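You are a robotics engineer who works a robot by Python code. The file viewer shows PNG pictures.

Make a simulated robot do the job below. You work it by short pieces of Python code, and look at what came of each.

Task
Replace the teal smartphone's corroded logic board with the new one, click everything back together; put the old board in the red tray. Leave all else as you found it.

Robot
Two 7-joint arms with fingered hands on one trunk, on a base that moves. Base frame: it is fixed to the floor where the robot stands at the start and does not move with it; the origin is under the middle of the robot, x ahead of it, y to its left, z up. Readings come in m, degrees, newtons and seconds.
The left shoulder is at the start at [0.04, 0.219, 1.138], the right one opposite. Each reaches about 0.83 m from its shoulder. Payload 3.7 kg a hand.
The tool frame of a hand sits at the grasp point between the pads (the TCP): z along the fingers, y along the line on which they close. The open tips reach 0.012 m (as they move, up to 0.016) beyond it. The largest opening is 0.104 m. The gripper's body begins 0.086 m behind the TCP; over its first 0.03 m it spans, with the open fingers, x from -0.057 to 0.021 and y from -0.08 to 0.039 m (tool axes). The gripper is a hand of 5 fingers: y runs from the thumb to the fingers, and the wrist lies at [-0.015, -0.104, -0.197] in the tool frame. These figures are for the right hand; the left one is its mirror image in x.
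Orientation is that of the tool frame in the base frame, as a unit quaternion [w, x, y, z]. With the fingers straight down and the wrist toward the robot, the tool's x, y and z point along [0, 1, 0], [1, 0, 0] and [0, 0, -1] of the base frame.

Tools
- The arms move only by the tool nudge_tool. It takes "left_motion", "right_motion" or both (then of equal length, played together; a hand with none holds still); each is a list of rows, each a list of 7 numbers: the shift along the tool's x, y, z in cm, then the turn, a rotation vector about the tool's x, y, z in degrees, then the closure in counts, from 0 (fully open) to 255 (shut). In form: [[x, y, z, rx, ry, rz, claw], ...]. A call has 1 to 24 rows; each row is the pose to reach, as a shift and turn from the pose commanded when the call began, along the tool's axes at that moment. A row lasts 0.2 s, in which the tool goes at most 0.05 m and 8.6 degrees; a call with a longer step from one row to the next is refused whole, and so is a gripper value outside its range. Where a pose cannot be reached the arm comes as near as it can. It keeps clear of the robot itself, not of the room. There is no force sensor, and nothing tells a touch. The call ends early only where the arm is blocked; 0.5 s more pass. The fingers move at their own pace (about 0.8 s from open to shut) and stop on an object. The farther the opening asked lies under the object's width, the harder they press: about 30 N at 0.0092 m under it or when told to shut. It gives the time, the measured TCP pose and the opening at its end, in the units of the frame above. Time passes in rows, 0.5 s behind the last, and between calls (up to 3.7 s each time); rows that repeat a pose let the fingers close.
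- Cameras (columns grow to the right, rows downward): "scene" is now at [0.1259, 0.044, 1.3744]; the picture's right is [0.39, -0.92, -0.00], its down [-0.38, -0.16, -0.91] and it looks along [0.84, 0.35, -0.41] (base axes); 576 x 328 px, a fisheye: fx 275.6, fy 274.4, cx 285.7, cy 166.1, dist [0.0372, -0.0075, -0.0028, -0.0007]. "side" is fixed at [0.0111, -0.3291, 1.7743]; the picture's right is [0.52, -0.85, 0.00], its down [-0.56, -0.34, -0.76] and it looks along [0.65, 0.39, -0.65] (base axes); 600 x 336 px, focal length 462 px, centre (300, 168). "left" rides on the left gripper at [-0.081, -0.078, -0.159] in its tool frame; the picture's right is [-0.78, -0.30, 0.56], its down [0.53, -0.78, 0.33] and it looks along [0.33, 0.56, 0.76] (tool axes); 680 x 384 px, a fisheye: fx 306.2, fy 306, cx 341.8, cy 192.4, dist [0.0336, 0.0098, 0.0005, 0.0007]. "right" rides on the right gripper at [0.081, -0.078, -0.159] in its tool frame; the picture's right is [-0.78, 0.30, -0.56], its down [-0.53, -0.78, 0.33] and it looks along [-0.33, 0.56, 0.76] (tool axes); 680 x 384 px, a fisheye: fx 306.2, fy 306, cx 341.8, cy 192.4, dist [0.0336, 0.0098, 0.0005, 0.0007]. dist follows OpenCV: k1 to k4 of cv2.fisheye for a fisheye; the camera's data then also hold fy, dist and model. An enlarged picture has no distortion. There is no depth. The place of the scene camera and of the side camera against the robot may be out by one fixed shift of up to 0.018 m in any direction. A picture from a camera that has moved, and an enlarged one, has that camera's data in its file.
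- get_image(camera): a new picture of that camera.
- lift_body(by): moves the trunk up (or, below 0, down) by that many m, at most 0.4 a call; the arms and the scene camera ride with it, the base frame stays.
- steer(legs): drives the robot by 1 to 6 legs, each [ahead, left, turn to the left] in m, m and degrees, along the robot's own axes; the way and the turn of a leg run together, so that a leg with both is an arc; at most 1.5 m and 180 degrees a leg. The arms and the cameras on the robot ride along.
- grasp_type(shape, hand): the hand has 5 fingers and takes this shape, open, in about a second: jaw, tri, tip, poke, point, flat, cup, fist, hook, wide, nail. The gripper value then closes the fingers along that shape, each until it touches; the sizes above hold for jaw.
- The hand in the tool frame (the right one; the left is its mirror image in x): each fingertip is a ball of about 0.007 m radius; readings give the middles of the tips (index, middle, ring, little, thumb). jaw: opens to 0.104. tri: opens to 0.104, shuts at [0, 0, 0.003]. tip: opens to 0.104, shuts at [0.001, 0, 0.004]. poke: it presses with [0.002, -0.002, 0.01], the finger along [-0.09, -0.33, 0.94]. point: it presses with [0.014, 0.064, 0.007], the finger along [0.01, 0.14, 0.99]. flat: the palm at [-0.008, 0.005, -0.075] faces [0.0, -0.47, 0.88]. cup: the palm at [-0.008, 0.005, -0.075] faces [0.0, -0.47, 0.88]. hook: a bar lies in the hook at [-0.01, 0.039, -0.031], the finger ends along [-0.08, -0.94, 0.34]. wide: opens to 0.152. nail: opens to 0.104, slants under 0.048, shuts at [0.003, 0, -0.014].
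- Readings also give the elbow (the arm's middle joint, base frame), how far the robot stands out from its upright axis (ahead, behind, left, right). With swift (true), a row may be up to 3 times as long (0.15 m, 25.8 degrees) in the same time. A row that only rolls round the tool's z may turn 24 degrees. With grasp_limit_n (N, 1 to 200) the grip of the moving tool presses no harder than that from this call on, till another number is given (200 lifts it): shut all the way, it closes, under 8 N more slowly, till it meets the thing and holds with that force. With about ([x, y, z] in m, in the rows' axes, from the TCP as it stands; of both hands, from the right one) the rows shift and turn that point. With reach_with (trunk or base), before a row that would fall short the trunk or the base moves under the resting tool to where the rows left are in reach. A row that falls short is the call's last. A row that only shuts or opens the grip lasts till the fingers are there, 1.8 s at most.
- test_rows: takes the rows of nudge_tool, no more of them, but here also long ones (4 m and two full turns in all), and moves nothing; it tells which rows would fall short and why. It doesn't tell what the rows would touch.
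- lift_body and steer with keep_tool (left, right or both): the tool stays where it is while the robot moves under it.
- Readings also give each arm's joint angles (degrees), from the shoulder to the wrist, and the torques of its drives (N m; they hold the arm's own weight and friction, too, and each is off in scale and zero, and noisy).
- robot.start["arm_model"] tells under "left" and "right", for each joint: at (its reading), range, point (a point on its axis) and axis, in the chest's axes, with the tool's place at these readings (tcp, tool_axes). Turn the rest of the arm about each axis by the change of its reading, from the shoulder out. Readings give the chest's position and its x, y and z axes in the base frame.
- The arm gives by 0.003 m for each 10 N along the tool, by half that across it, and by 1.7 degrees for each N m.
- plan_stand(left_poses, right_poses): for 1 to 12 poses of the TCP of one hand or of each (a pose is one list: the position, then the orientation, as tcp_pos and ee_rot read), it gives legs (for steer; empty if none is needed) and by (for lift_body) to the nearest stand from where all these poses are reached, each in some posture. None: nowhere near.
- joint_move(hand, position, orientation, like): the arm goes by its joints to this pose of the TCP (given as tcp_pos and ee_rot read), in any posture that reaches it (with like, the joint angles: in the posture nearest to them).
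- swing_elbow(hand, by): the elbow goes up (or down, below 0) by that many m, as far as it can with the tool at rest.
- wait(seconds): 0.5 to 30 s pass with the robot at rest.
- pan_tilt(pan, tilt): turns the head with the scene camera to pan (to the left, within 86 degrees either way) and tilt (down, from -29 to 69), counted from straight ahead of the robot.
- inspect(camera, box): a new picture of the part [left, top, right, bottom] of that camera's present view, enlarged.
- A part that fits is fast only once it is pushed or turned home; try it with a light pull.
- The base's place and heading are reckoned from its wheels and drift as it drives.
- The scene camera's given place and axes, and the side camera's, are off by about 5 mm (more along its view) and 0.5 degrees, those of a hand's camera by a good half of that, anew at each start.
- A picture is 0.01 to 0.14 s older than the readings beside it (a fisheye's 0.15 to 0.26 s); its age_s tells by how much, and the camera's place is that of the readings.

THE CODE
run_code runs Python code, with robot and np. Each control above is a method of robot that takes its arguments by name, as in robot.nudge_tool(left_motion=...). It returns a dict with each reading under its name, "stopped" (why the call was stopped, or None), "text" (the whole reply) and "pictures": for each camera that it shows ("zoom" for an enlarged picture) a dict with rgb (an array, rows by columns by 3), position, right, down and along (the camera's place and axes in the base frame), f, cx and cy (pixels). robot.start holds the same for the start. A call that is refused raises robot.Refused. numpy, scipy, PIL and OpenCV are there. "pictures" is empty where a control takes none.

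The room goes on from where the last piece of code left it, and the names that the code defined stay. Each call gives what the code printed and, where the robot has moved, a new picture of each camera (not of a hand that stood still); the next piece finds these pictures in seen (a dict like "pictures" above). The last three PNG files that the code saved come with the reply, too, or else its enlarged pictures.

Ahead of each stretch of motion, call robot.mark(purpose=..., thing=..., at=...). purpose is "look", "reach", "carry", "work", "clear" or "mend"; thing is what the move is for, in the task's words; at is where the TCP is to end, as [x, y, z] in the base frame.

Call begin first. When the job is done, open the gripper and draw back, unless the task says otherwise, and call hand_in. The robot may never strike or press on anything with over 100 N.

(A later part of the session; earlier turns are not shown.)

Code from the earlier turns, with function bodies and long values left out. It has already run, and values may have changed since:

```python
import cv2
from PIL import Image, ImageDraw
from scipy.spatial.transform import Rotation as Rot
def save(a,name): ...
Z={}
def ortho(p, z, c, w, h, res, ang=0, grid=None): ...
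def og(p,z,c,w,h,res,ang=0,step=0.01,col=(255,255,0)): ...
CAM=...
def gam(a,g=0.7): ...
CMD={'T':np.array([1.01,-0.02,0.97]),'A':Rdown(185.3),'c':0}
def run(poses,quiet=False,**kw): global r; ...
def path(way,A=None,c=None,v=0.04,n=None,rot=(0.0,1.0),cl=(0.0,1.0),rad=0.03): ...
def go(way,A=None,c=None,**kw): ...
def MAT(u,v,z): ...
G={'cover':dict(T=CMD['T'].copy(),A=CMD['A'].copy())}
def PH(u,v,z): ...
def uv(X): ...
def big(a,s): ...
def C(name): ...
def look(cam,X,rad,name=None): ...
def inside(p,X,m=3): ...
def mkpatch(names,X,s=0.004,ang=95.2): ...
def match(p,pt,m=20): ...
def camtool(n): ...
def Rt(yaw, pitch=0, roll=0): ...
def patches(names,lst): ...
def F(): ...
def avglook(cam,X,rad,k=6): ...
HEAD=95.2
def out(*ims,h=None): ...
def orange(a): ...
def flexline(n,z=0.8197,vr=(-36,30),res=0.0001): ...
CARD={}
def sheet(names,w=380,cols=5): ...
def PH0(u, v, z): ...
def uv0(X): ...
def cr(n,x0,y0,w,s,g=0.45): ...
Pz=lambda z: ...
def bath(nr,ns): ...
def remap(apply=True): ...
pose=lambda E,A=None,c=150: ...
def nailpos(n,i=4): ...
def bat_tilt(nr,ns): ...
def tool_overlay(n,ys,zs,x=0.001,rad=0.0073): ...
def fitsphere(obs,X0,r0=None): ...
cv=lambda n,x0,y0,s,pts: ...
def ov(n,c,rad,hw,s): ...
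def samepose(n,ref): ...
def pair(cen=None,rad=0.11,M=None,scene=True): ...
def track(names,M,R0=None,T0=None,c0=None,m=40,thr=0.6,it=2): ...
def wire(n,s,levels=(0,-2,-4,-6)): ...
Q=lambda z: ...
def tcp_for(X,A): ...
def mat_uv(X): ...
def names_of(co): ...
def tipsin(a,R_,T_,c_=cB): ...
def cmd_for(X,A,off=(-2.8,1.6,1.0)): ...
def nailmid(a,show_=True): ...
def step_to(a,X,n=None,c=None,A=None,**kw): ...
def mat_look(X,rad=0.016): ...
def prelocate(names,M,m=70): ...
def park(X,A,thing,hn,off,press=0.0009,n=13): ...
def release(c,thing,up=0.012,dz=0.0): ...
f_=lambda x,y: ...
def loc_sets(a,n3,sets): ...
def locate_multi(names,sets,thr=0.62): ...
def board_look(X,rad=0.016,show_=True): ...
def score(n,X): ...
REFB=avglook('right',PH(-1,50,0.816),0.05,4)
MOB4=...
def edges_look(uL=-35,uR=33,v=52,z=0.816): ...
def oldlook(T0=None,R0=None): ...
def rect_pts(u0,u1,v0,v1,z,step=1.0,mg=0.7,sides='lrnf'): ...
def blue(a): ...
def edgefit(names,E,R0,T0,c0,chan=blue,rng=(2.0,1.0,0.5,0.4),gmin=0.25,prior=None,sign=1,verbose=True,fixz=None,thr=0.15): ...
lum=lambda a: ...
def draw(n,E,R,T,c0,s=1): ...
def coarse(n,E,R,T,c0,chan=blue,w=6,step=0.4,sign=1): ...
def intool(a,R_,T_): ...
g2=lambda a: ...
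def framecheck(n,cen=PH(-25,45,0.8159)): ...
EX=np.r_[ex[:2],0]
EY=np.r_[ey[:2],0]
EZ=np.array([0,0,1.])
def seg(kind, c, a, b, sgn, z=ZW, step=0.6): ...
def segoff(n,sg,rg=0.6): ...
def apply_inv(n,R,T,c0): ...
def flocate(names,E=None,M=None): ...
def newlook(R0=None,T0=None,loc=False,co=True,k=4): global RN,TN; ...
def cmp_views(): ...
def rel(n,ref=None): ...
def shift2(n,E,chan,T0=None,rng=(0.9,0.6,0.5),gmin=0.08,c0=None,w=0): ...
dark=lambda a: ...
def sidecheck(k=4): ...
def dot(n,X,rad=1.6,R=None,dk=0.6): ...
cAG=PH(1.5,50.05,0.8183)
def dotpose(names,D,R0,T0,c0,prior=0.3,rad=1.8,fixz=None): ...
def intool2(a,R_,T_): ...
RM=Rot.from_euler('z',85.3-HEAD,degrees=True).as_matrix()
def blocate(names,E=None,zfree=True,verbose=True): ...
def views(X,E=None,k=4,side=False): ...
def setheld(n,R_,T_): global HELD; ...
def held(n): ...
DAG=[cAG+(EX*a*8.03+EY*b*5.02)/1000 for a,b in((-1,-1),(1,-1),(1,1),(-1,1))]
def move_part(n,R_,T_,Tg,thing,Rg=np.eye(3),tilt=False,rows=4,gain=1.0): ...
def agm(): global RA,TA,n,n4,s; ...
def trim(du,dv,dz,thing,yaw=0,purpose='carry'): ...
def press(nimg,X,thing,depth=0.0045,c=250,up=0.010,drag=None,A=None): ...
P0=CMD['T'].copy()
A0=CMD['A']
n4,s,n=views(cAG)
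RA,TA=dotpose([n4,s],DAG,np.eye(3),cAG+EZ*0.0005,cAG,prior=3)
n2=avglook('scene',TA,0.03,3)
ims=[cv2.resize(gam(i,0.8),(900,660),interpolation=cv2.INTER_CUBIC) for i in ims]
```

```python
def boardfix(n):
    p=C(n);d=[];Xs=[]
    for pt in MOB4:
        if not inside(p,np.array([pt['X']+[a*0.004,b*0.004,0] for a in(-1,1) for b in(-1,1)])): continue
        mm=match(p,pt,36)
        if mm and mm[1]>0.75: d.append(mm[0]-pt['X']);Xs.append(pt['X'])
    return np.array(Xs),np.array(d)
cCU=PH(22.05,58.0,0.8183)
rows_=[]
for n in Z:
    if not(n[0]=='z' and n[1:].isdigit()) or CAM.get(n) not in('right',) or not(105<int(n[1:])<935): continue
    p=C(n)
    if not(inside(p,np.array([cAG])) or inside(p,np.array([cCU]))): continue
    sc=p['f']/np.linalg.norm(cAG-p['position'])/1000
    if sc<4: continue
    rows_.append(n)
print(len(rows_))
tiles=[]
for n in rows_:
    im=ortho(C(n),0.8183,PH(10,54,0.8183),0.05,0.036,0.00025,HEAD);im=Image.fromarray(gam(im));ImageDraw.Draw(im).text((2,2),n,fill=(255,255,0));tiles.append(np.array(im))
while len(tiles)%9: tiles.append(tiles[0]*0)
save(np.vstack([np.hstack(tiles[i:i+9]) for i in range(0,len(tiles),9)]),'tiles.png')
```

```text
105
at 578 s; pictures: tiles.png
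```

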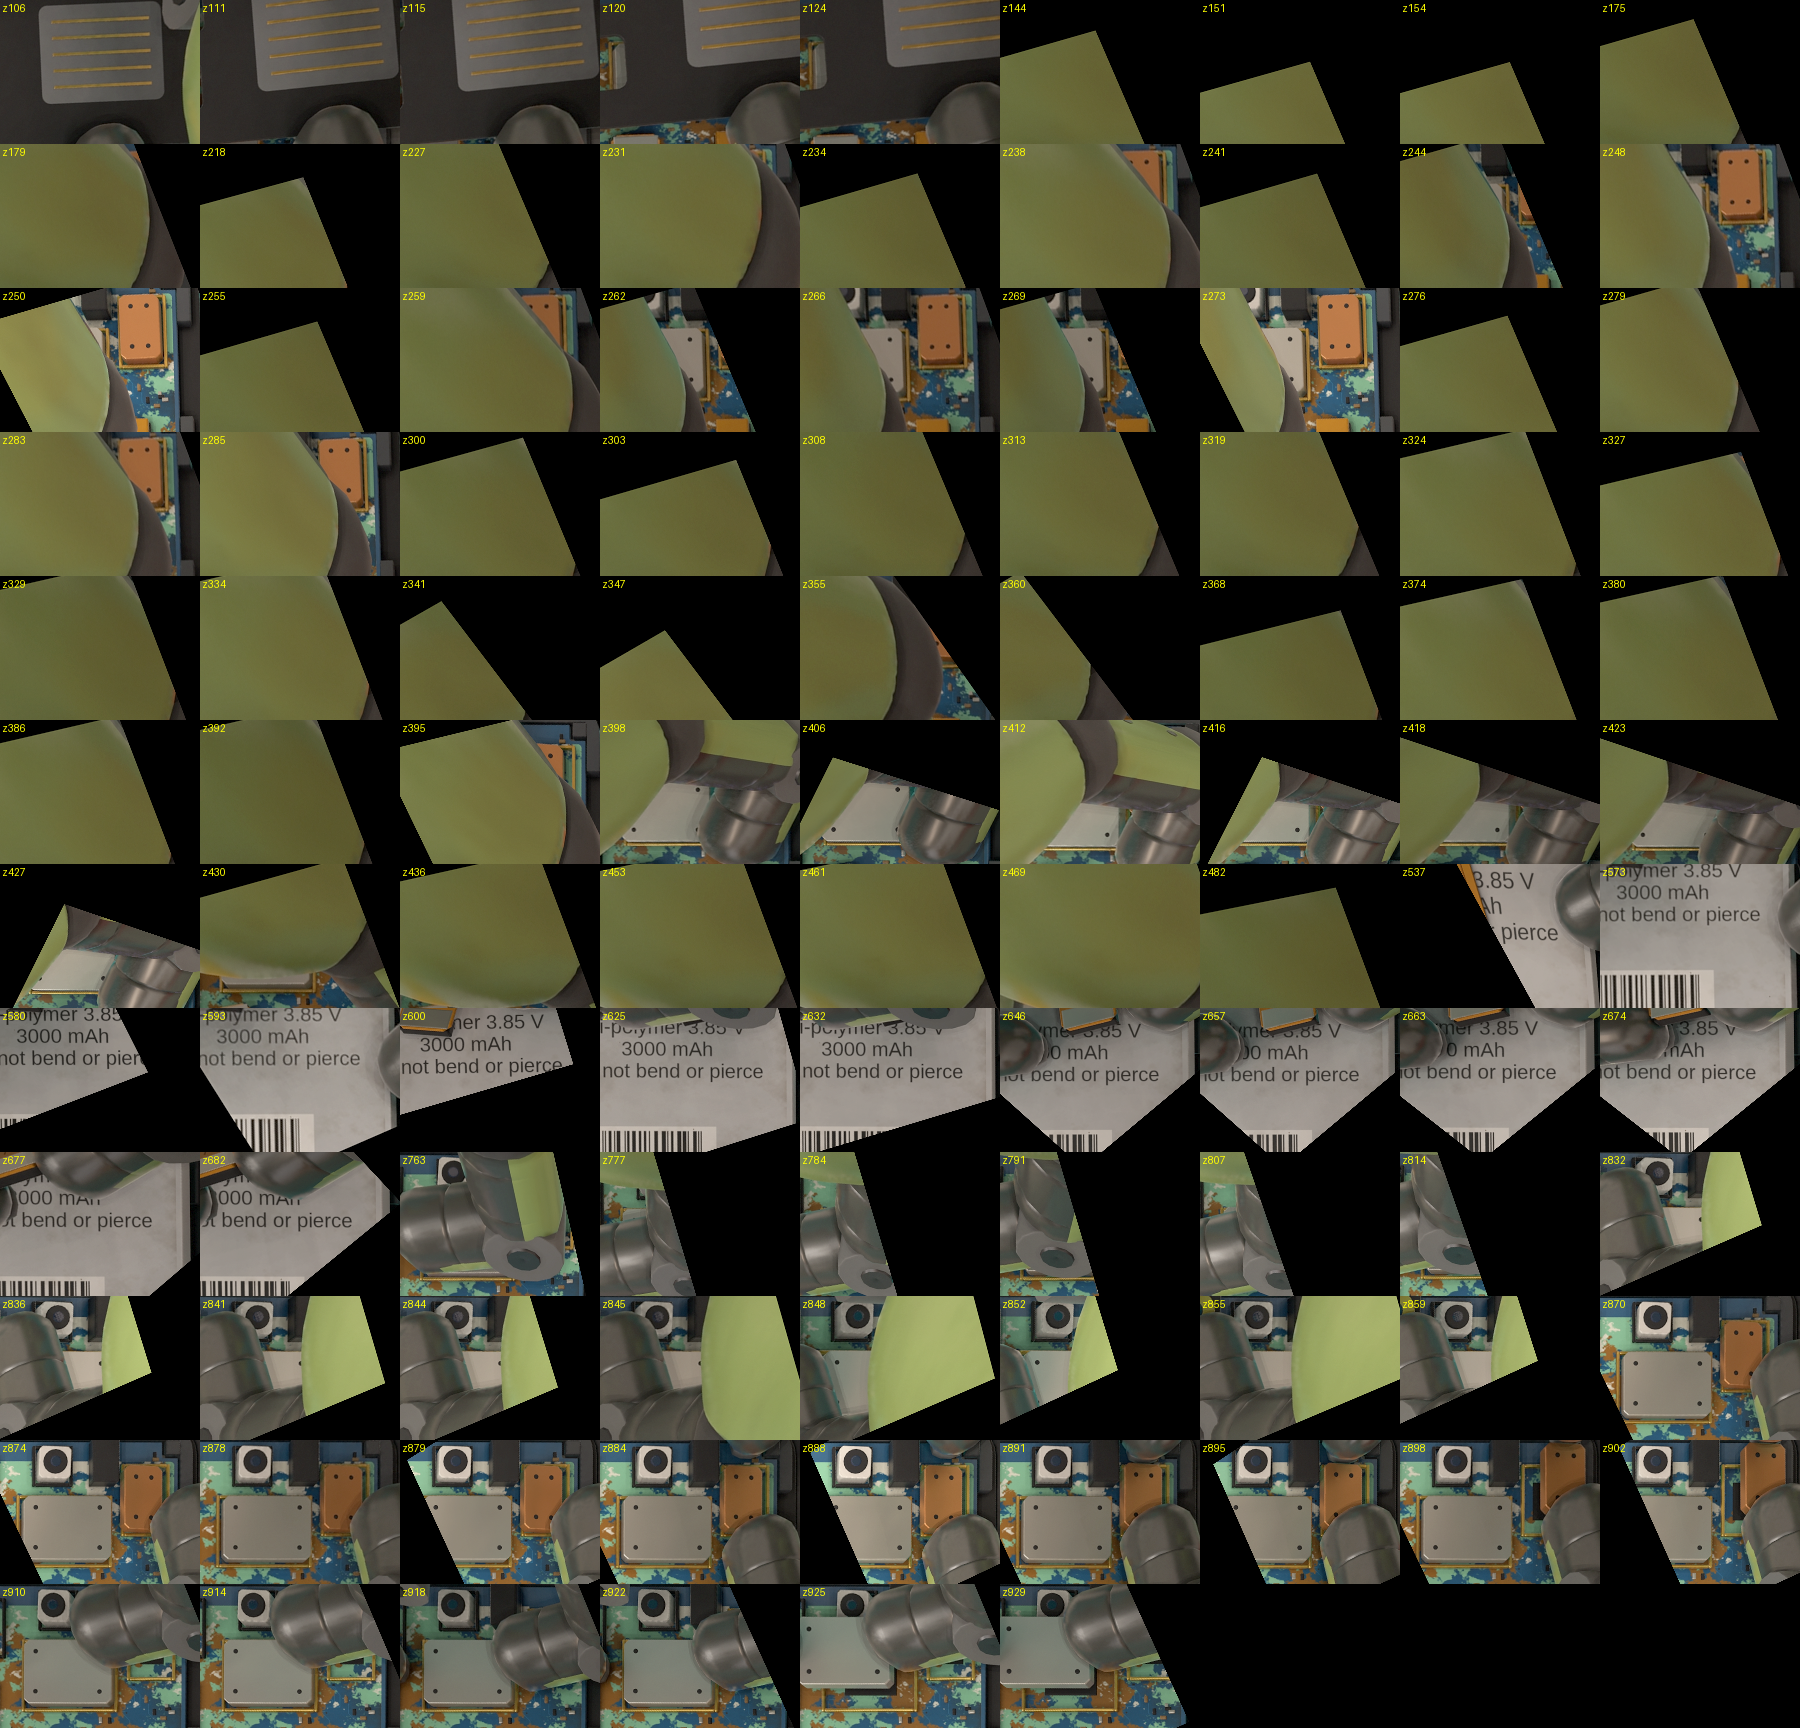

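```python
MOBX=patches([REFB],[(u,v,0.8159,0.0022) for u in (-15,-12,-8,-4,0,4,8,12,16,20,24,27) for v in (33,36.5,38.5,42,46)if not(-13<u<15.5 and v>39) and not((-14<u<2 or 13<u<26) and v<38)])
print(len(MOBX))
def localfix(n,Xc):
    p=C(n);d=[];Xs=[]
    for pt in MOBX:
        if not inside(p,np.array([pt['X']+[a*0.003,b*0.003,0] for a in(-1,1) for b in(-1,1)])): continue
        mm=match(p,pt,36)
        if mm and mm[1]>0.8: d.append(mm[0]);Xs.append(pt['X'])
    if len(d)<2: return None
    Xs=np.array(Xs)[:,:2];d=np.array(d)[:,:2];keep=np.linalg.norm((d-Xs)-np.median(d-Xs,0),axis=1)<0.001;Xs,d=Xs[keep],d[keep]
    if len(d)<2: return None
    a,b=Xs-Xs.mean(0),d-d.mean(0);th=np.arctan2((a[:,0]*b[:,1]-a[:,1]*b[:,0]).sum(),(a*b).sum());R=Rot.from_rotvec([0,0,th]).as_matrix()
    return R,np.r_[d.mean(0),0]-R@np.r_[Xs.mean(0),0],len(d)
for n in ['z244','z248','z250','z262','z266','z269','z273','z283','z285','z398','z406','z412','z416','z418','z423','z870','z874','z878','z884','z891','z898','z910','z914','z918']:
    f=localfix(n,None)
    if f is None: print(n,'no fix');continue
    R,t,k=f;o=[]
    for nm,D in (('ag',DAG),('cu',[cCU+(EX*a*2+EY*b*5)/1000 for a,b in((-1,-1),(1,-1),(1,1),(-1,1))])):
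        e=[]
        for X in D:
            Y=dot(n,R@X+t,1.5)
            if Y is not None: Y=R.T@(Y-t);e.append([(Y-X)@EX*1000,(Y-X)@EY*1000])
        o.append((nm,len(e),np.round(np.median(e,0),2) if e else None))
    print(n,uv(C(n)['position']).round(),k,round(np.degrees(np.arctan2(R[1,0],R[0,0])),1),o)
```

```text
32
z244 no fix
z248 [ 78. -82. 988.] 10 2.1 [('ag', 0, None), ('cu', 4, array([-0.07, -0.04]))]
z250 [ 78. -82. 988.] 10 1.8 [('ag', 0, None), ('cu', 4, array([-0.15, -0.05]))]
z262 no fix
z266 [ 76. -82. 987.] 11 1.9 [('ag', 2, array([-0.03,  0.06])), ('cu', 4, array([-0.12, -0.06]))]
z269 [ 76. -82. 987.] 2 2.4 [('ag', 1, array([0.08, 0.02])), ('cu', 0, None)]
z273 [ 76. -82. 987.] 13 1.8 [('ag', 1, array([-0.05,  0.01])), ('cu', 4, array([-0.16, -0.08]))]
z283 no fix
z285 no fix
z398 [124.  38. 965.] 11 0.2 [('ag', 2, array([-0.07, -0.06])), ('cu', 0, None)]
z406 [124.  38. 965.] 12 0.1 [('ag', 2, array([-0.11, -0.09])), ('cu', 0, None)]
z412 [125.  35. 957.] 8 -0.2 [('ag', 1, array([ 0.05, -0.18])), ('cu', 0, None)]
z416 [124.  36. 958.] 8 -0.4 [('ag', 1, array([ 0.03, -0.11])), ('cu', 0, None)]
z418 [124.  36. 958.] 8 -0.2 [('ag', 1, array([ 0.08, -0.11])), ('cu', 0, None)]
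z423 [125.  36. 962.] 7 -0.5 [('ag', 1, array([ 0.25, -0.14])), ('cu', 0, None)]
z870 [-52. -17. 978.] 16 -0.1 [('ag', 4, array([0.22, 0.25])), ('cu', 4, array([-1.34, -0.08]))]
z874 [-52. -17. 978.] 15 -0.2 [('ag', 3, array([0.19, 0.23])), ('cu', 4, array([-1.36, -0.09]))]
z878 [-52. -17. 978.] 24 -0.1 [('ag', 4, array([0.19, 0.27])), ('cu', 4, array([-1.37, -0.09]))]
z884 [-52. -21. 963.] 11 -0.1 [('ag', 4, array([0.23, 0.24])), ('cu', 4, array([-1.36, -0.04]))]
z891 [-53. -21. 963.] 11 0.0 [('ag', 4, array([0.22, 0.23])), ('cu', 3, array([-1.26,  0.52]))]
z898 [-53. -21. 974.] 14 -0.0 [('ag', 4, array([0.22, 0.23])), ('cu', 1, array([-1.43,  1.54]))]
z910 [ 79. -24. 977.] 32 -0.0 [('ag', 3, array([0.28, 0.27])), ('cu', 1, array([ 0.57, -0.69]))]
z914 [ 79. -24. 977.] 32 -0.0 [('ag', 3, array([0.28, 0.27])), ('cu', 1, array([ 0.53, -0.71]))]
z918 [ 79. -24. 965.] 30 -0.1 [('ag', 3, array([0.28, 0.25])), ('cu', 0, None)]
at 578 s; pictures: none, as the robot has not moved
```

```python
sc_=[]
for n in Z:
    if not(n[0]=='z' and n[1:].isdigit()) or CAM.get(n)!='scene' or not(105<int(n[1:])<1000): continue
    p=C(n)
    if not inside(p,np.array([PH(-34,30,0.816),PH(30,74,0.816),PH(-34,74,0.816),PH(30,30,0.816)])): continue
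    sc_.append(n)
print(len(sc_))
tiles=[]
for n in sc_:
    im=ortho(C(n),0.8159,PH(-2,52,0.8159),0.072,0.052,0.0004,HEAD);im=Image.fromarray(gam(im));ImageDraw.Draw(im).text((2,2),n,fill=(255,255,0));tiles.append(np.array(im))
while len(tiles)%10: tiles.append(tiles[0]*0)
a_=np.vstack([np.hstack(tiles[i:i+10]) for i in range(0,len(tiles),10)]);print(a_.shape)
save(a_[:1820],'tiles.png')
if a_.shape[0]>1820: save(a_[1820:3640],'tiles2.png')
```

```text
189
(2470, 1790, 3)
at 578 s; pictures: tiles.png, tiles2.png
```

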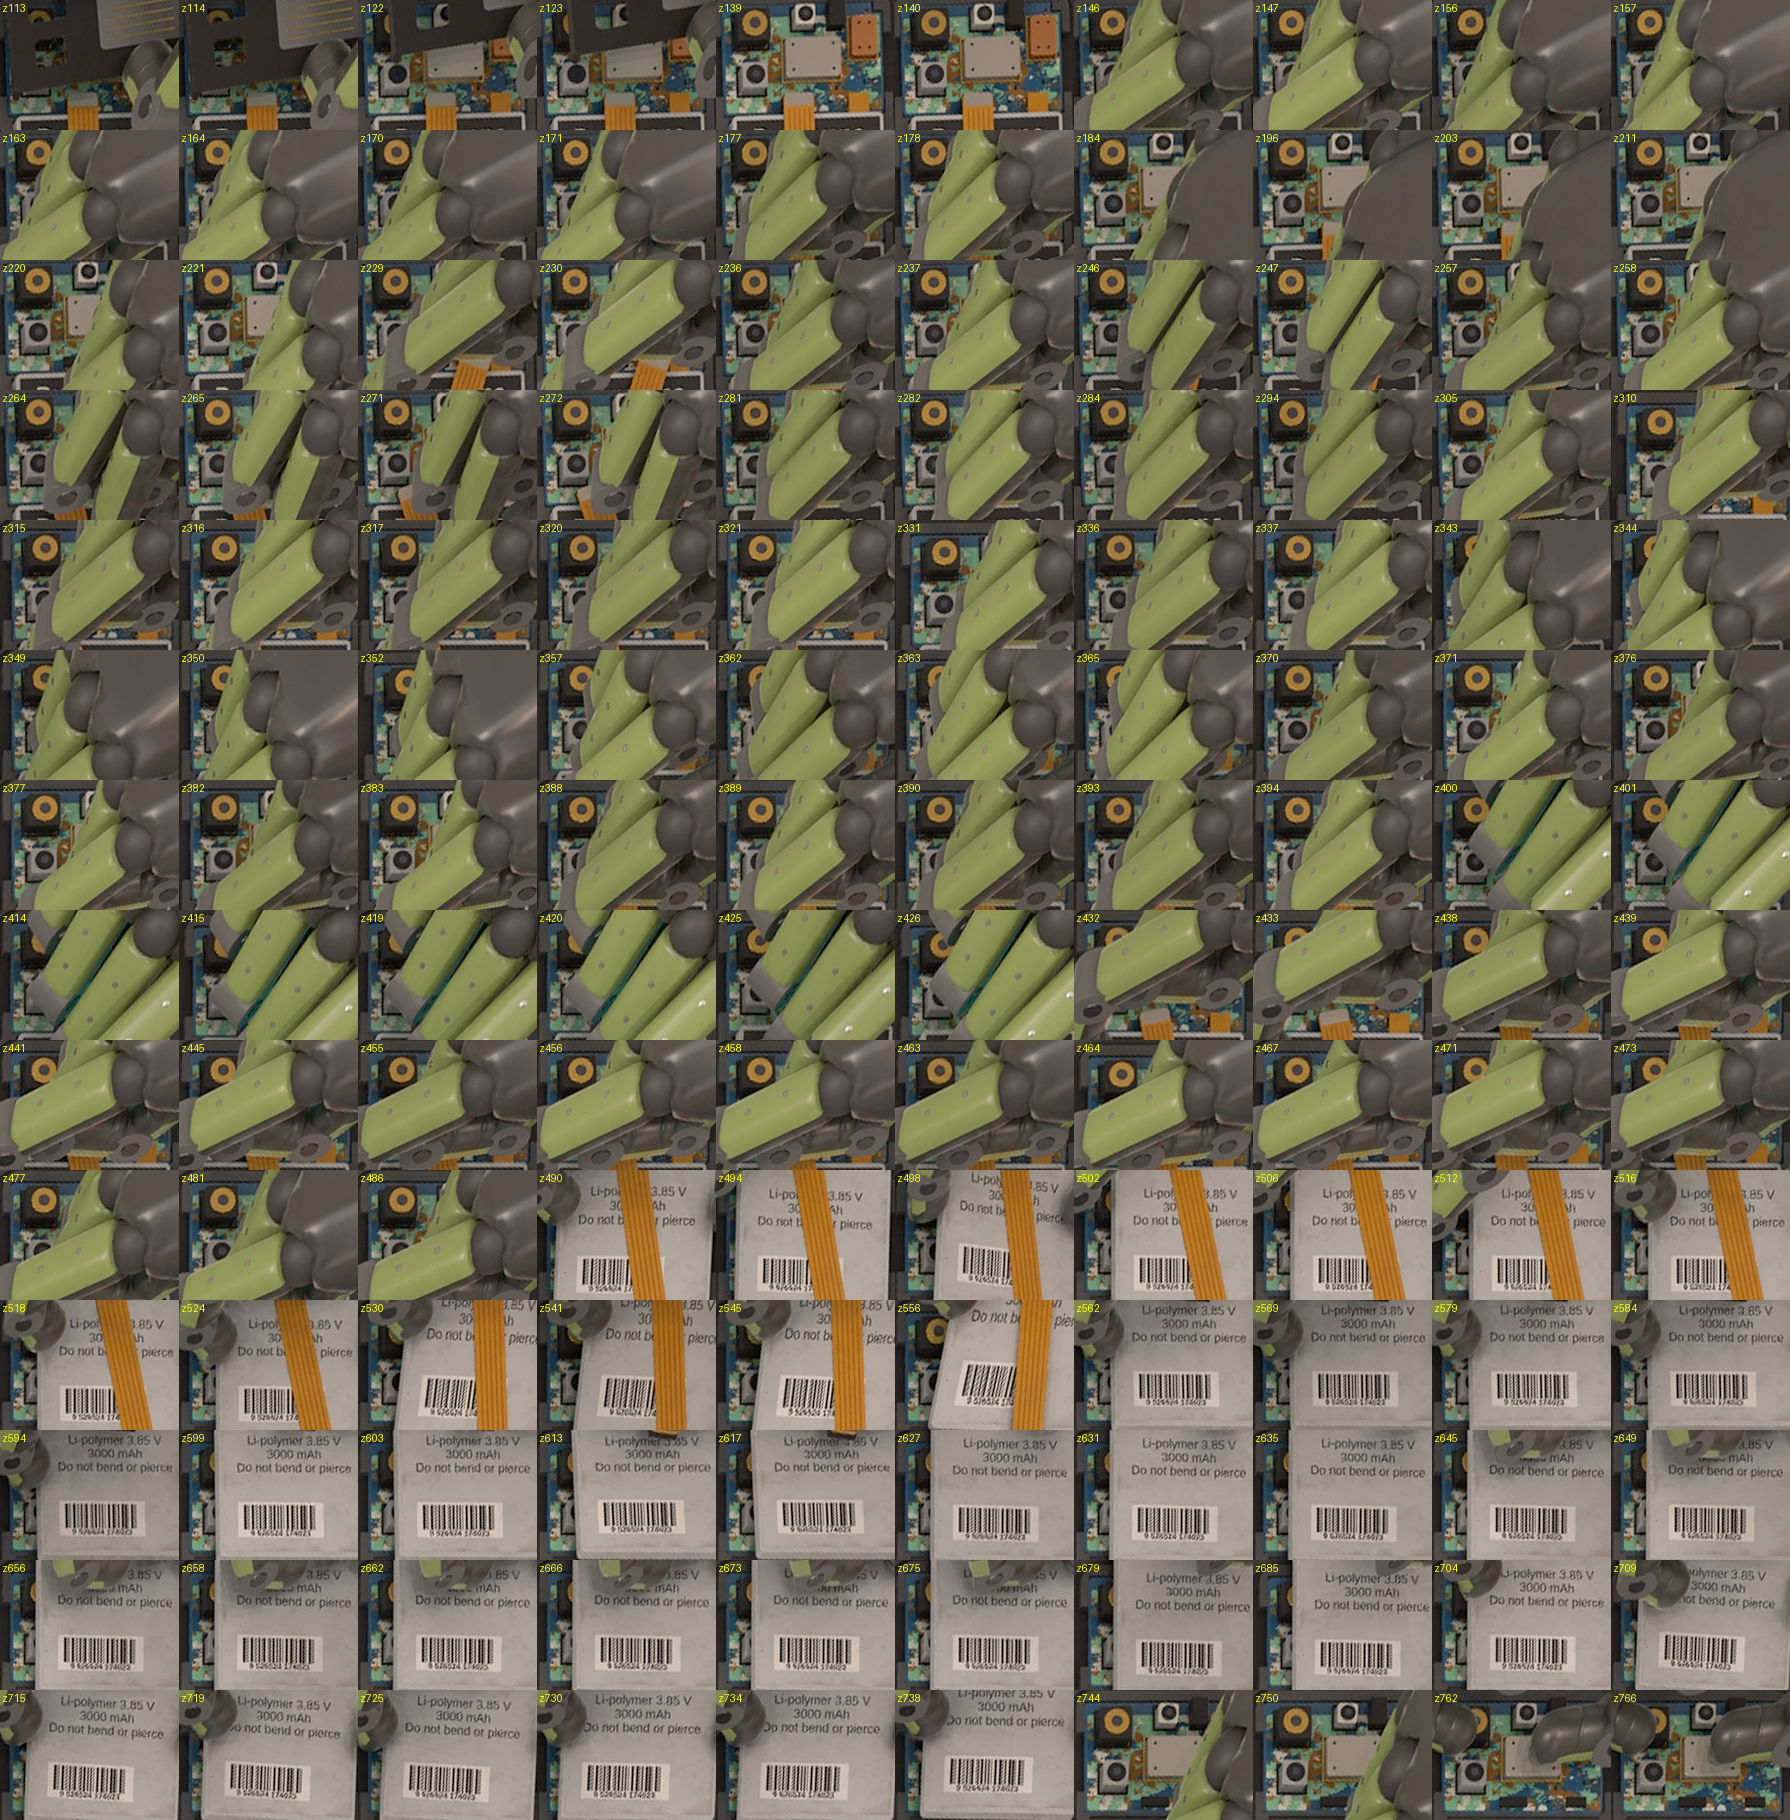

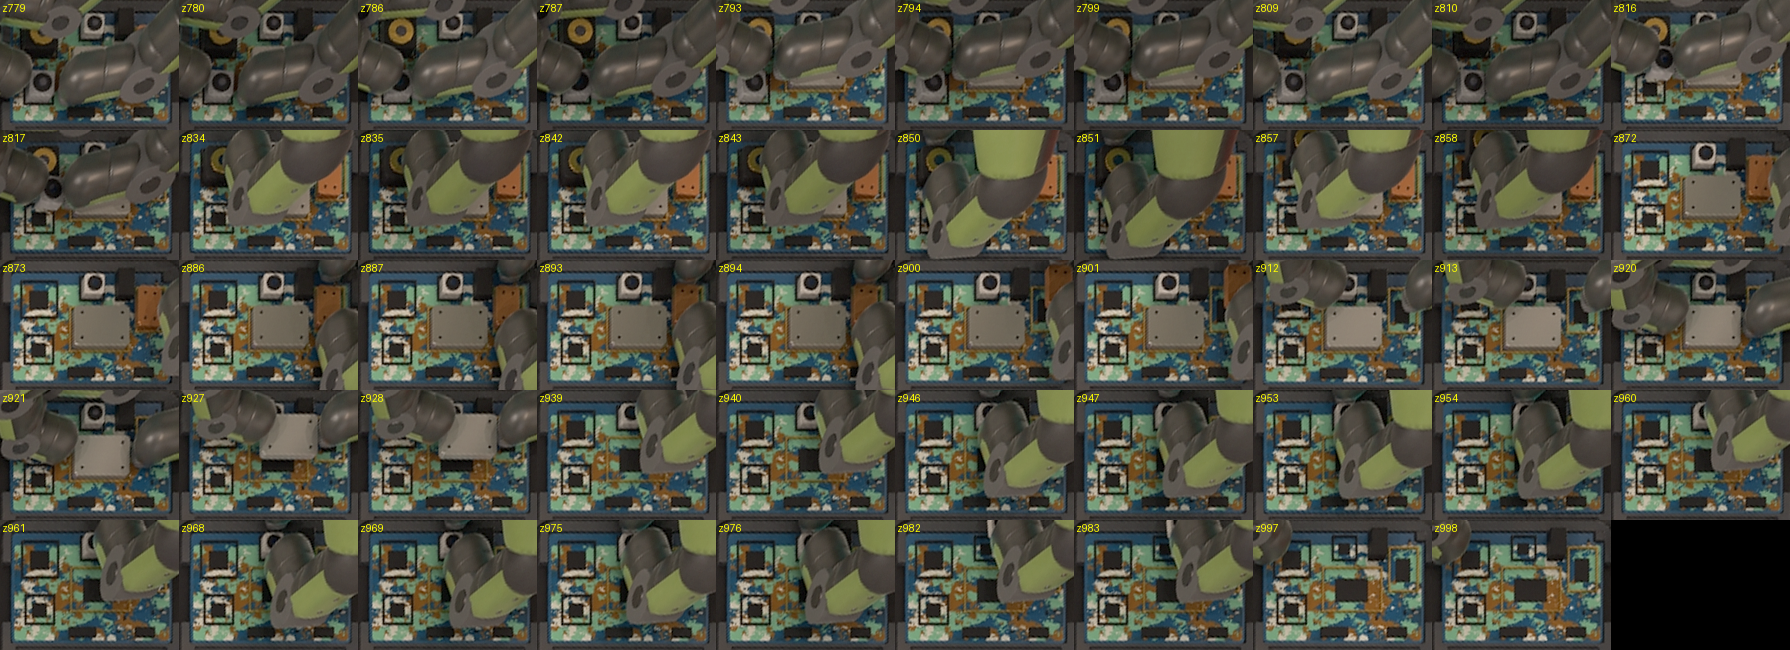

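```python
def mk(n,u,v,z,s): return mkpatch([n],PH(u,v,z),s,HEAD)
ref='z140'
PS=dict(gold=mk(ref,-24,64.3,0.8202,0.0045),grey=mk(ref,-23.3,44,0.8197,0.0042),b1=mk(ref,-29,54.5,0.8159,0.002),b2=mk(ref,-28,35.5,0.8159,0.0025),b3=mk(ref,-12.5,66,0.8159,0.002),f1=mk(ref,-37.5,39.3,0.8159,0.0025),f2=mk(ref,-37.8,63.3,0.8159,0.0025),front=mk(ref,-2.8,69,0.8189,0.0035))
for n in sc_:
    if not(139<=int(n[1:])<=486 or 744<=int(n[1:])<=766): continue
    p=C(n);d={}
    for k,pt in PS.items():
        mm=match(p,pt,40)
        if mm and mm[1]>0.85: d[k]=np.array([(mm[0]-pt['X'])@EX,(mm[0]-pt['X'])@EY])*1000
    if 'b1' in d: print(n,' '.join('%s(%.2f,%.2f)'%(k,*(d[k]-d['b1'])) for k in d if k!='b1'))
```

```text
z139 gold(0.04,-0.07) grey(0.07,0.01) b2(0.07,0.00) b3(0.07,0.01) f1(0.01,0.02) f2(0.04,-0.02) front(0.07,0.03)
z140 gold(0.03,0.01) grey(0.04,0.02) b2(0.07,0.03) b3(0.07,0.03) f1(0.02,0.02) f2(0.02,0.02) front(0.04,0.02)
z146 gold(-0.01,0.01) f2(0.03,-0.09)
z147 gold(-0.04,0.00) f1(-0.11,-0.03) f2(-0.03,-0.01)
z156 gold(0.01,0.00) f1(-0.06,0.03) f2(-0.10,-0.00)
z157 gold(-0.01,0.02) f1(-0.07,-0.02) f2(-0.09,-0.05)
z163 gold(0.05,0.10) f1(-0.06,-0.00) f2(-0.06,-0.00)
z164 gold(0.03,0.09) f1(-0.12,0.01) f2(0.03,-0.03)
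z170 gold(0.02,0.00) f1(-0.07,0.08) f2(-0.05,0.04)
z171 gold(0.00,0.03) f1(-0.08,0.04) f2(-0.10,-0.00)
z177 gold(-0.03,0.01) f1(-0.08,0.07) f2(-0.03,0.04)
z178 gold(-0.05,0.00) f1(-0.09,0.04) f2(-0.02,0.04)
z184 gold(0.04,-0.04) grey(0.07,-0.08) b2(0.12,-0.05) b3(0.09,0.01) f1(0.02,-0.06) f2(0.01,-0.06) front(0.12,0.06)
z196 gold(0.03,-0.06) grey(0.07,-0.05) b2(0.07,-0.04) b3(0.08,0.01) f1(-0.03,-0.03) f2(0.01,-0.04) front(0.10,0.09)
z203 gold(0.05,-0.05) grey(0.08,-0.06) b2(0.07,-0.06) b3(0.06,0.01) f1(-0.03,-0.06) f2(-0.01,-0.10) front(0.11,0.08)
z211 gold(0.01,-0.11) grey(0.05,-0.03) b2(0.10,0.00) b3(0.05,0.03) f1(-0.00,-0.01) f2(0.00,-0.08) front(0.04,0.05)
z220 gold(0.07,-0.07) grey(0.03,-0.07) b2(0.04,-0.03) b3(0.11,-0.07) f1(-0.06,-0.06) f2(0.02,-0.02) front(0.13,-0.05)
z221 gold(0.05,-0.01) grey(0.03,-0.07) b2(-0.00,-0.00) b3(0.11,-0.01) f1(-0.07,0.02) f2(0.03,0.01) front(0.12,-0.01)
z229 gold(0.07,-0.10) b3(0.06,-0.06) f1(-0.08,0.00) f2(0.03,0.05)
z230 gold(0.08,-0.02) b3(0.11,-0.07) f1(-0.07,0.02) f2(0.04,-0.06)
z236 gold(0.05,-0.09) grey(0.08,-0.01) b3(0.04,-0.03) f1(0.01,-0.07) f2(0.00,-0.05)
z237 gold(0.06,-0.01) grey(0.08,0.02) b3(0.14,-0.01) f1(-0.03,0.02) f2(0.01,-0.10)
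z246 gold(0.07,-0.08) b2(0.03,-0.11) f1(-0.07,-0.08) f2(-0.03,-0.16)
z247 gold(0.02,-0.04) b2(0.04,-0.03) b3(0.08,-0.08) f1(-0.07,0.01) f2(-0.03,-0.06)
z257 gold(0.04,-0.04) grey(0.08,-0.05) b3(0.08,-0.01) f1(-0.03,-0.02) f2(-0.00,-0.07)
z258 gold(0.04,-0.04) grey(0.07,-0.03) b3(0.16,0.05) f1(-0.06,-0.02) f2(-0.01,-0.13)
z264 gold(0.03,-0.09) b2(0.07,-0.07) b3(-0.01,-0.02) f1(-0.01,-0.04) f2(-0.04,-0.11)
z265 gold(0.03,-0.01) b2(0.07,-0.02) b3(0.04,0.06) f1(0.04,-0.04) f2(0.00,-0.08)
z271 gold(0.05,-0.09) grey(0.09,-0.03) b2(0.10,-0.02) b3(0.09,-0.02) f1(0.07,-0.06) f2(-0.03,-0.11)
z272 gold(0.05,-0.03) grey(0.08,-0.00) b2(0.08,0.00) b3(0.13,0.10) f1(0.02,-0.01) f2(0.01,-0.11)
z281 gold(0.11,-0.03) b2(0.18,0.01) f1(-0.13,0.15) f2(-0.14,0.02)
z282 gold(0.12,0.02) b2(0.19,0.06) f1(-0.09,0.23) f2(-0.10,0.16)
z284 gold(0.07,-0.02) b2(0.11,0.03) f1(-0.16,0.16) f2(-0.09,0.08)
z294 gold(0.08,-0.04) b2(0.14,0.07) f1(-0.18,0.22) f2(-0.09,0.22)
z305 gold(0.12,0.00) grey(0.05,-0.12) b3(0.04,0.04) f1(-0.11,0.21) f2(-0.07,0.05)
z310 gold(0.53,0.01) b2(-0.42,-0.03) b3(0.40,-0.30) f1(-0.43,0.72) f2(0.14,0.74)
z315 gold(0.47,-0.07) f1(-0.43,0.75) f2(0.15,0.71)
z316 gold(0.48,0.00) f1(-0.46,0.75) f2(0.20,0.74)
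z317 gold(0.47,-0.02) f1(-0.45,0.81) f2(0.19,0.77)
z320 gold(0.44,-0.05) f1(-0.48,0.79) f2(0.15,0.72)
z321 gold(0.47,0.01) f1(-0.46,0.77) f2(0.19,0.73)
z331 gold(0.56,0.03) grey(-0.03,-0.22) b2(-0.37,-0.02) b3(0.42,-0.31) f1(-0.40,0.74) f2(0.27,0.70)
z336 gold(0.45,-0.02) b2(-0.33,0.01) b3(0.24,-0.40) f1(-0.41,0.78) f2(0.19,0.69)
z337 gold(0.47,0.04) b2(-0.34,0.05) b3(0.23,-0.36) f1(-0.45,0.83) f2(0.14,0.82)
z349 f1(-0.35,0.74) f2(0.16,0.80)
z350 f1(-0.45,0.80) f2(0.14,0.79)
z352 f1(-0.47,0.75) f2(0.10,0.75)
z357 f1(-0.42,0.76) f2(0.14,0.70)
z362 f1(-0.40,0.77) f2(0.21,0.90)
z363 f1(-0.43,0.90) f2(0.17,0.92)
z365 f1(-0.40,0.86) f2(0.17,0.81)
z370 gold(0.47,0.02) grey(-0.03,-0.25) b3(0.29,-0.36) f1(-0.40,0.69) f2(0.24,0.74)
z371 gold(0.43,-0.01) grey(-0.05,-0.22) b3(0.34,-0.37) f1(-0.39,0.74) f2(0.22,0.80)
z376 gold(0.44,-0.03) grey(-0.06,-0.25) b3(0.31,-0.35) f1(-0.40,0.74) f2(0.18,0.70)
z377 gold(0.47,-0.01) grey(-0.06,-0.25) b3(0.38,-0.35) f1(-0.36,0.75) f2(0.22,0.69)
z382 gold(0.43,-0.01) grey(-0.05,-0.17) b3(0.30,-0.34) f1(-0.40,0.78) f2(0.26,0.77)
z383 gold(0.47,0.03) grey(-0.06,-0.19) b3(0.33,-0.32) f1(-0.40,0.76) f2(0.20,0.71)
z388 gold(0.47,-0.11) f1(-0.46,0.75) f2(0.30,0.73)
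z389 gold(0.48,-0.03) f1(-0.48,0.78) f2(0.30,0.77)
z390 gold(0.49,-0.04) f1(-0.46,0.80) f2(0.28,0.74)
z393 gold(0.50,0.00) f1(-0.46,0.84) f2(0.21,0.85)
z394 gold(0.45,-0.03) f1(-0.49,0.83) f2(0.22,0.78)
z400 gold(0.34,0.04) b2(-0.44,-0.02) f1(-0.38,0.78) f2(0.27,0.79)
z401 gold(0.38,0.09) b2(-0.47,-0.02) f1(-0.37,0.77) f2(0.30,0.76)
z414 b2(-0.55,0.05) f1(-0.38,0.80) f2(0.43,0.78)
z415 b2(-0.48,0.03) f1(-0.44,0.83) f2(0.39,0.85)
z419 b2(-0.51,0.01) f1(-0.30,0.81) f2(0.37,0.84)
z420 b2(-0.54,0.08) f1(-0.44,0.87) f2(0.29,0.82)
z425 f1(-0.34,0.80) f2(0.40,0.91)
z426 f1(-0.47,0.82) f2(0.35,0.92)
z477 gold(0.46,-0.10) f2(0.36,0.70)
z481 gold(0.49,-0.09) f2(0.39,0.78)
z486 gold(0.49,-0.12) b3(0.40,-0.50) f2(0.35,0.70)
z744 gold(0.10,-0.52) grey(-0.35,-0.36) b2(-0.39,-0.15) b3(0.47,-0.41) f1(-0.31,0.82) f2(0.34,0.64) front(0.61,-0.85)
z750 gold(0.13,-0.50) grey(-0.32,-0.35) b2(-0.38,-0.15) b3(0.47,-0.40) f1(-0.34,0.81) f2(0.42,0.79) front(0.67,-0.83)
at 578 s; pictures: none, as the robot has not moved
```

```python
ims=[]
for n in ['z273','z283','z355','z395','z398','z406']:
    cen=PH(21,57,0.8183) if int(n[1:])<398 else PH(4,48,0.8183)
    ims.append(gam(og(C(n),0.8183,cen,0.03,0.03,0.00005,HEAD,0.005)));print(n,uv(C(n)['position']).round())
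save(np.vstack([np.hstack(ims[:3]),np.hstack(ims[3:])]),'cans.png')
allr=[n for n in Z if n[0]=='z' and n[1:].isdigit() and CAM.get(n)=='right' and 305<int(n[1:])<490 and inside(C(n),np.array([cCU]))]
print([(n,round(C(n)['f']/np.linalg.norm(cAG-C(n)['position'])/1000,1)) for n in allr])
```

```text
z273 [ 76. -82. 987.]
z283 [ 77. -80. 986.]
z355 [ 91. -59. 982.]
z395 [ 76. -84. 984.]
z398 [124.  38. 965.]
z406 [124.  38. 965.]
[('z307', np.float64(2.3)), ('z312', np.float64(2.3)), ('z318', np.float64(2.2)), ('z323', np.float64(2.2)), ('z326', np.float64(2.2)), ('z327', np.float64(6.0)), ('z329', np.float64(5.8)), ('z333', np.float64(2.2)), ('z340', np.float64(2.2)), ('z346', np.float64(2.2)), ('z353', np.float64(2.2)), ('z359', np.float64(2.3)), ('z367', np.float64(2.2)), ('z373', np.float64(2.2)), ('z379', np.float64(2.2)), ('z385', np.float64(2.2)), ('z391', np.float64(2.2)), ('z395', np.float64(11.2)), ('z397', np.float64(2.6)), ('z398', np.float64(6.4)), ('z411', np.float64(2.5)), ('z412', np.float64(6.3)), ('z417', np.float64(2.5)), ('z422', np.float64(2.5)), ('z429', np.float64(2.2)), ('z430', np.float64(6.3)), ('z435', np.float64(2.2)), ('z436', np.float64(6.3)), ('z452', np.float64(2.1)), ('z453', np.float64(6.2)), ('z460', np.float64(2.1)), ('z461', np.float64(6.2)), ('z469', np.float64(4.9)), ('z472', np.float64(2.2)), ('z475', np.float64(2.2)), ('z479', np.float64(2.1)), ('z484', np.float64(2.2)), ('z488', np.float64(2.2))]
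at 578 s; pictures: cans.png
```

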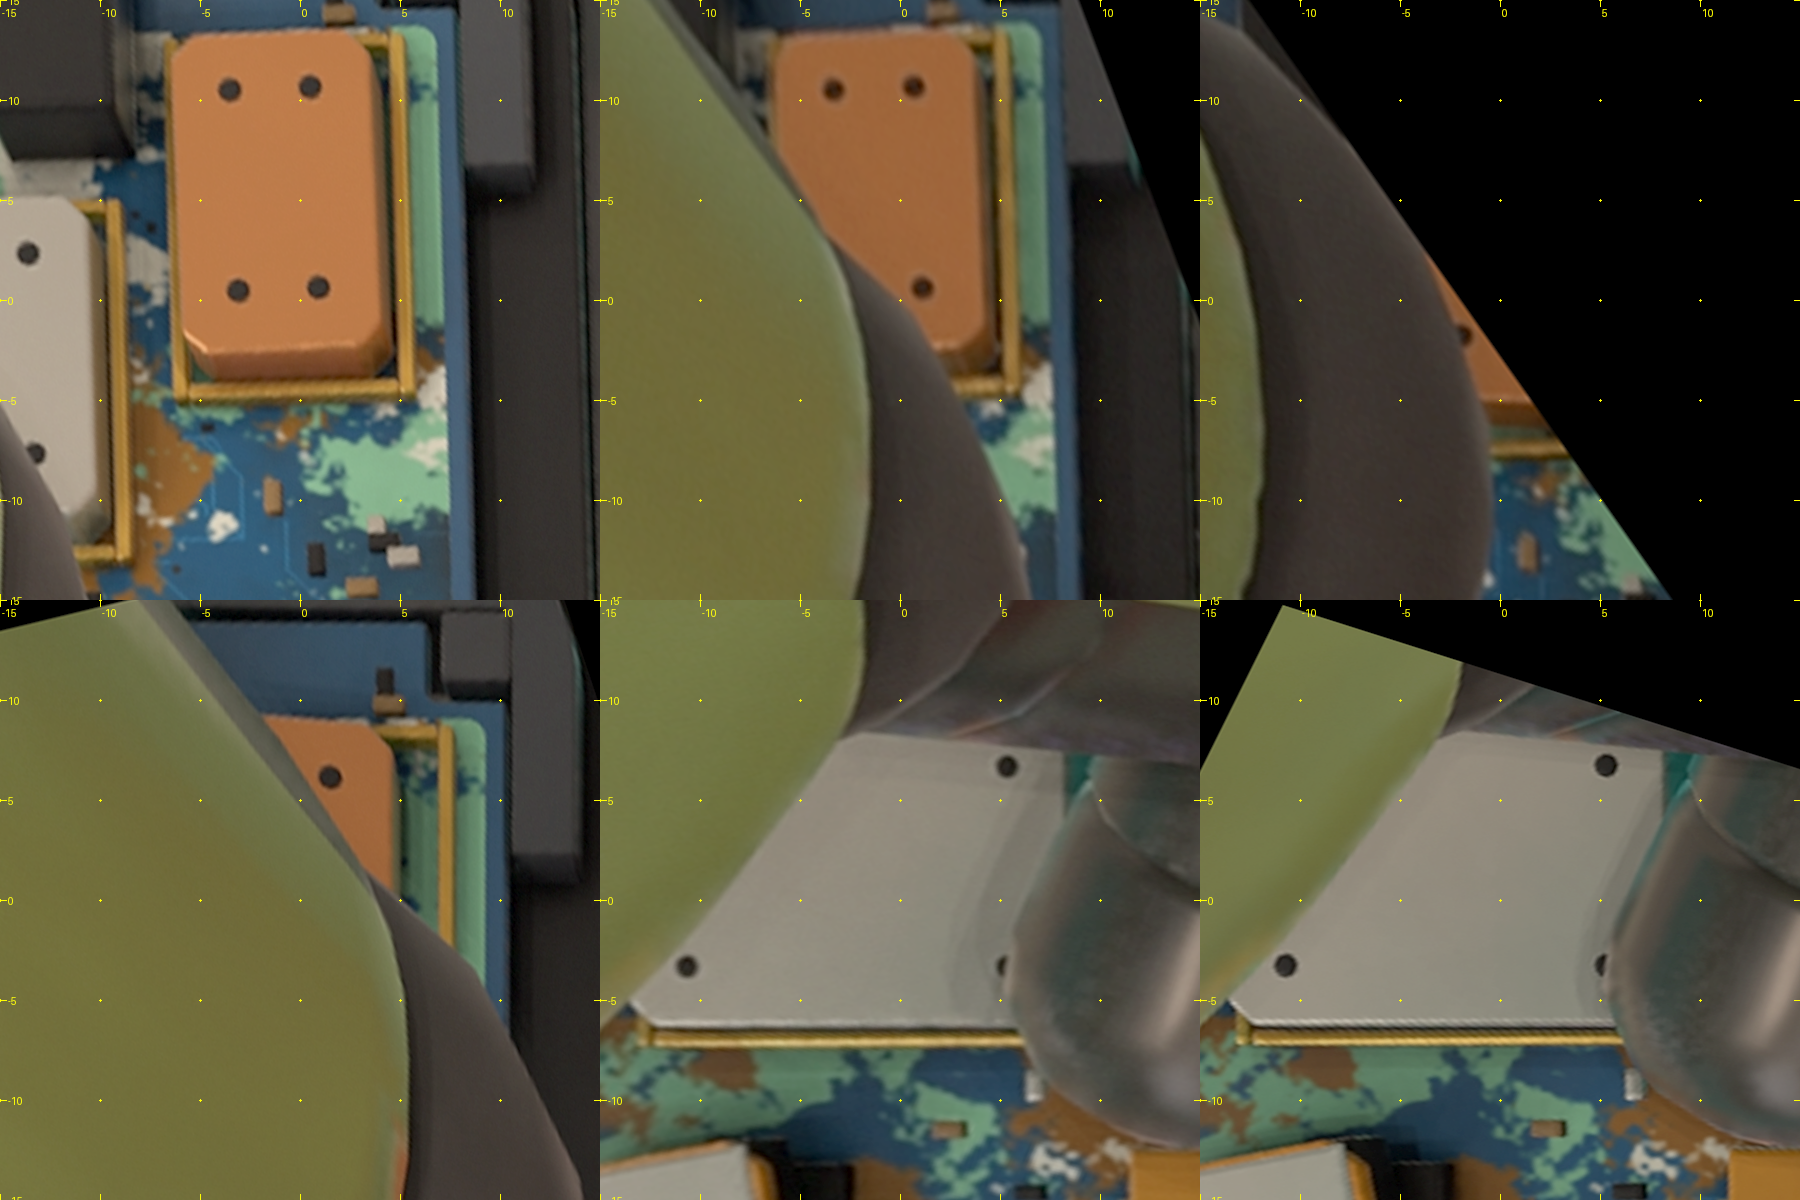

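```python
AN=Rt(85.3)
P=G['cu_rest']['T']+EZ*0.013
robot.mark(purpose='reach',thing='copper shield can',at=[float(x) for x in P])
go([CMD['T']+[-0.004,-0.003,0.03],np.r_[P[:2],0.845],P],AN,212,n=22,rad=0.025,rot=(0.08,0.88),cl=(0.2,0.6),grasp_limit_n=2)
XC=MAT(88,-70,0.8069)
DCU=[cCU+(EX*a*2.0+EY*b*5.02)/1000 for a,b in((-1,-1),(1,-1),(1,1),(-1,1))]
n4=avglook('right',XC,0.025,3);n2=avglook('scene',XC,0.03,3)
SREF=avglook('scene',PH(-2,50,0.816),0.042,10);blocate([SREF]);DREF=avglook('side',PH(-2,50,0.816),0.045,10)
out(gam(og(C(n4),0.8069,XC,0.04,0.04,0.00005,85.3,0.005)),gam(og(C(n2),0.8069,XC,0.04,0.04,0.00005,85.3,0.005)),gam(Z[SREF]['rgb']),h=640)
```

```text
t 583.7 stop None tcp [0.8387 0.0057 0.808 ] err mm [-3.  -0.9 -0.5] deg [-0.34  0.13  0.11] w 0.0178 
  tips [0.0037, 0.0164, -0.0129] [-0.0087, -0.0042, -0.0469] [0.0012, -0.017, -0.0148] 
  q [68.0, 35.0, -93.6, 122.3, 29.9, -92.8, 100.3] tau [10.64, 1.79, 6.04, 2.51, -0.77, -0.06, -0.06] chest [0.7885, -0.4233, 1.1368]
scene board refine [ 2.  -1.4  0. ] [-0.  -0.   0.3]
at 584 s; pictures: scene, right, side, v300.png
```

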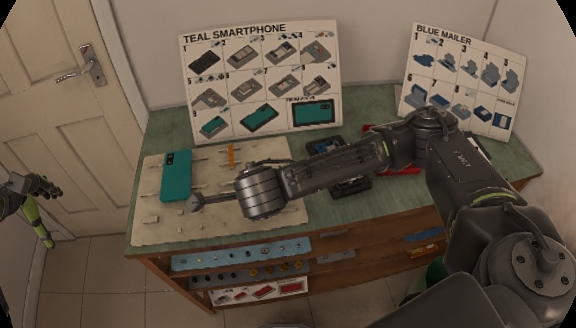

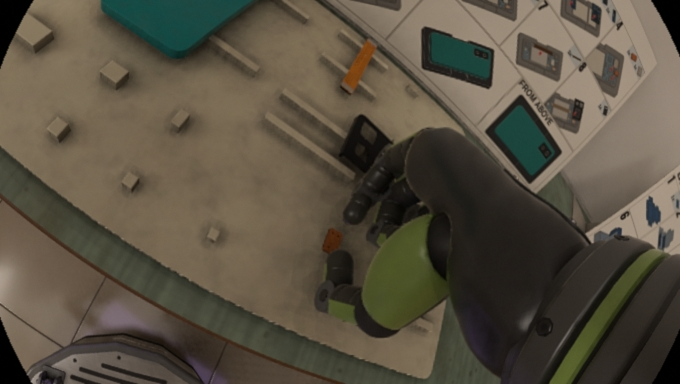

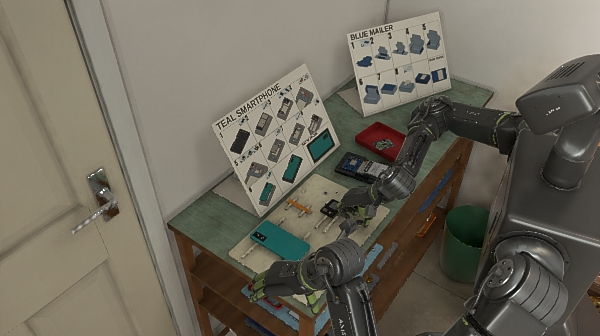

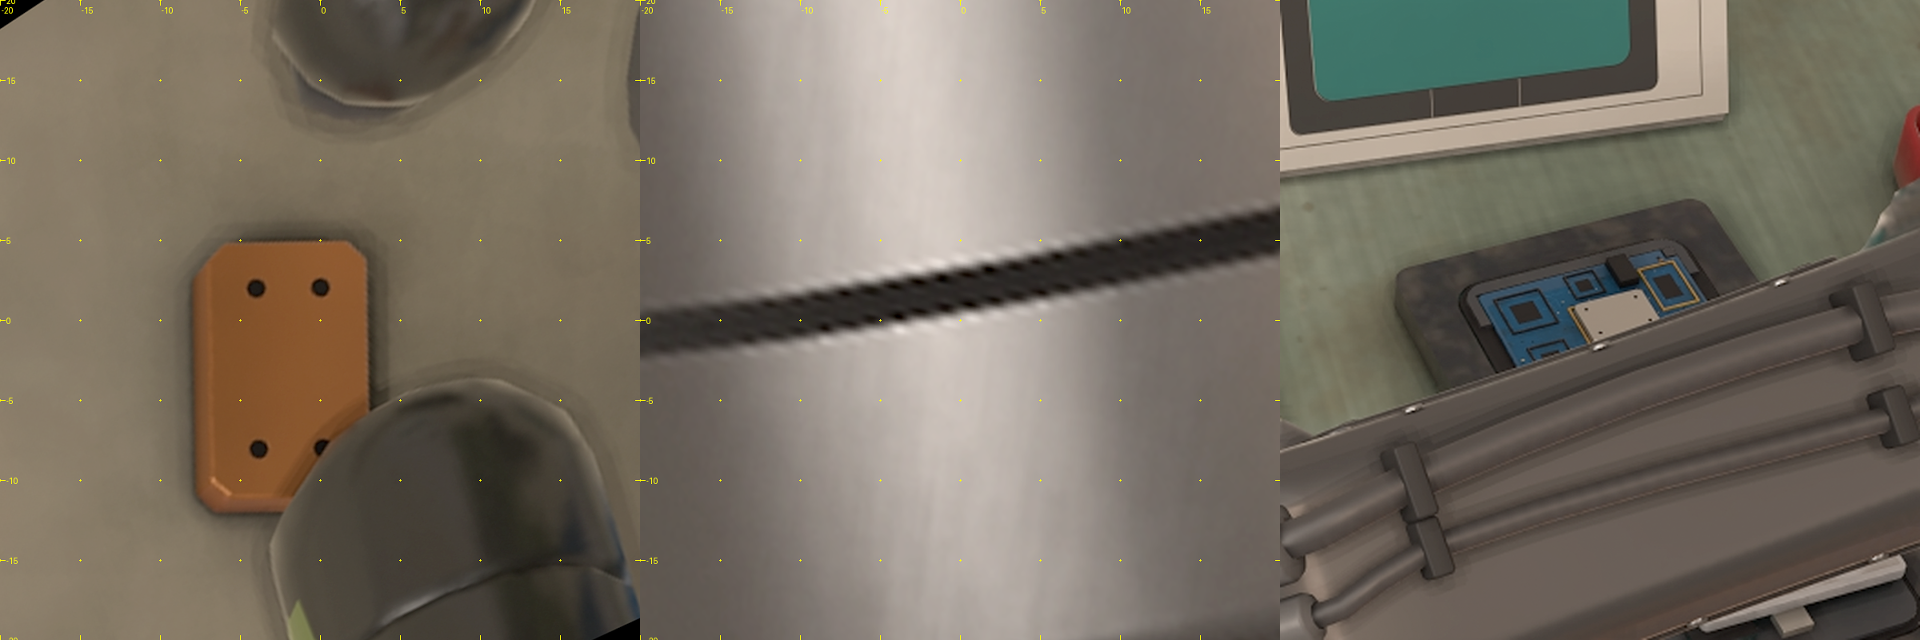

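```python
t,A=camtool(n4)
zc=t[2]-0.0013
RC_,TC=dotpose([n4],DCU,RM,MAT(86.1,-73,zc),cCU,fixz=zc);Xc=intool2(n4,RC_,TC)
d=CMD['A']@(Xc-[3.7,-0.7,-9.5])/1000;P=CMD['T']+d;A2=Rt(86.2)
robot.mark(purpose='reach',thing='copper shield can',at=[float(x) for x in P])
run(path([CMD['T']+d*[1,1,0.3],P],A2,n=5,rad=0.003,rot=(0,0.5))+[(P,A2,212)]);F()
n4=avglook('right',TC,0.02,4);RC_,TC=dotpose([n4],DCU,RC_,TC,cCU,rad=2.0);Xc=intool2(n4,RC_,TC)
n1=look('side',TC,0.03);out(gam(Z[n4]['rgb']),gam(Z[n1]['rgb']),h=700)
```

```text
dots 4 centre [-233.4  -52.4  806.1] off seat [-255.4 -110.4  -12.2] rot [ 0.2 -0.1 -7.3] res 0.079
centre in tool [1.77 0.61 1.31] u axis [-1.     0.012 -0.003] v axis [ 0.012  1.    -0.011]
t 584.9 stop None tcp [0.8433 0.0074 0.7982] err mm [-0.5 -0.3  0.5] deg [-0.23  0.12 -0.44] w 0.0178 
  tips [0.0031, 0.0163, -0.0144] [-0.0087, -0.0042, -0.0469] [0.0012, -0.017, -0.0148] 
  q [67.0, 35.6, -94.3, 121.4, 28.4, -91.0, 99.8] tau [9.35, 0.86, 5.74, 2.82, -0.64, 0.11, -0.03] chest [0.7888, -0.4235, 1.1368]
  F [-1.2  4.3 -1.2]
dots 4 centre [-233.1  -51.8  809.1] off seat [-255.1 -109.8   -9.2] rot [-0.  -0.1 -7.1] res 0.019
centre in tool [ 6.47 -2.79 -9.92] u axis [-1.     0.007 -0.003] v axis [ 0.007  1.    -0.009]
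scaled by 0.9846
at 585 s; pictures: scene, right, side, v301.png
```

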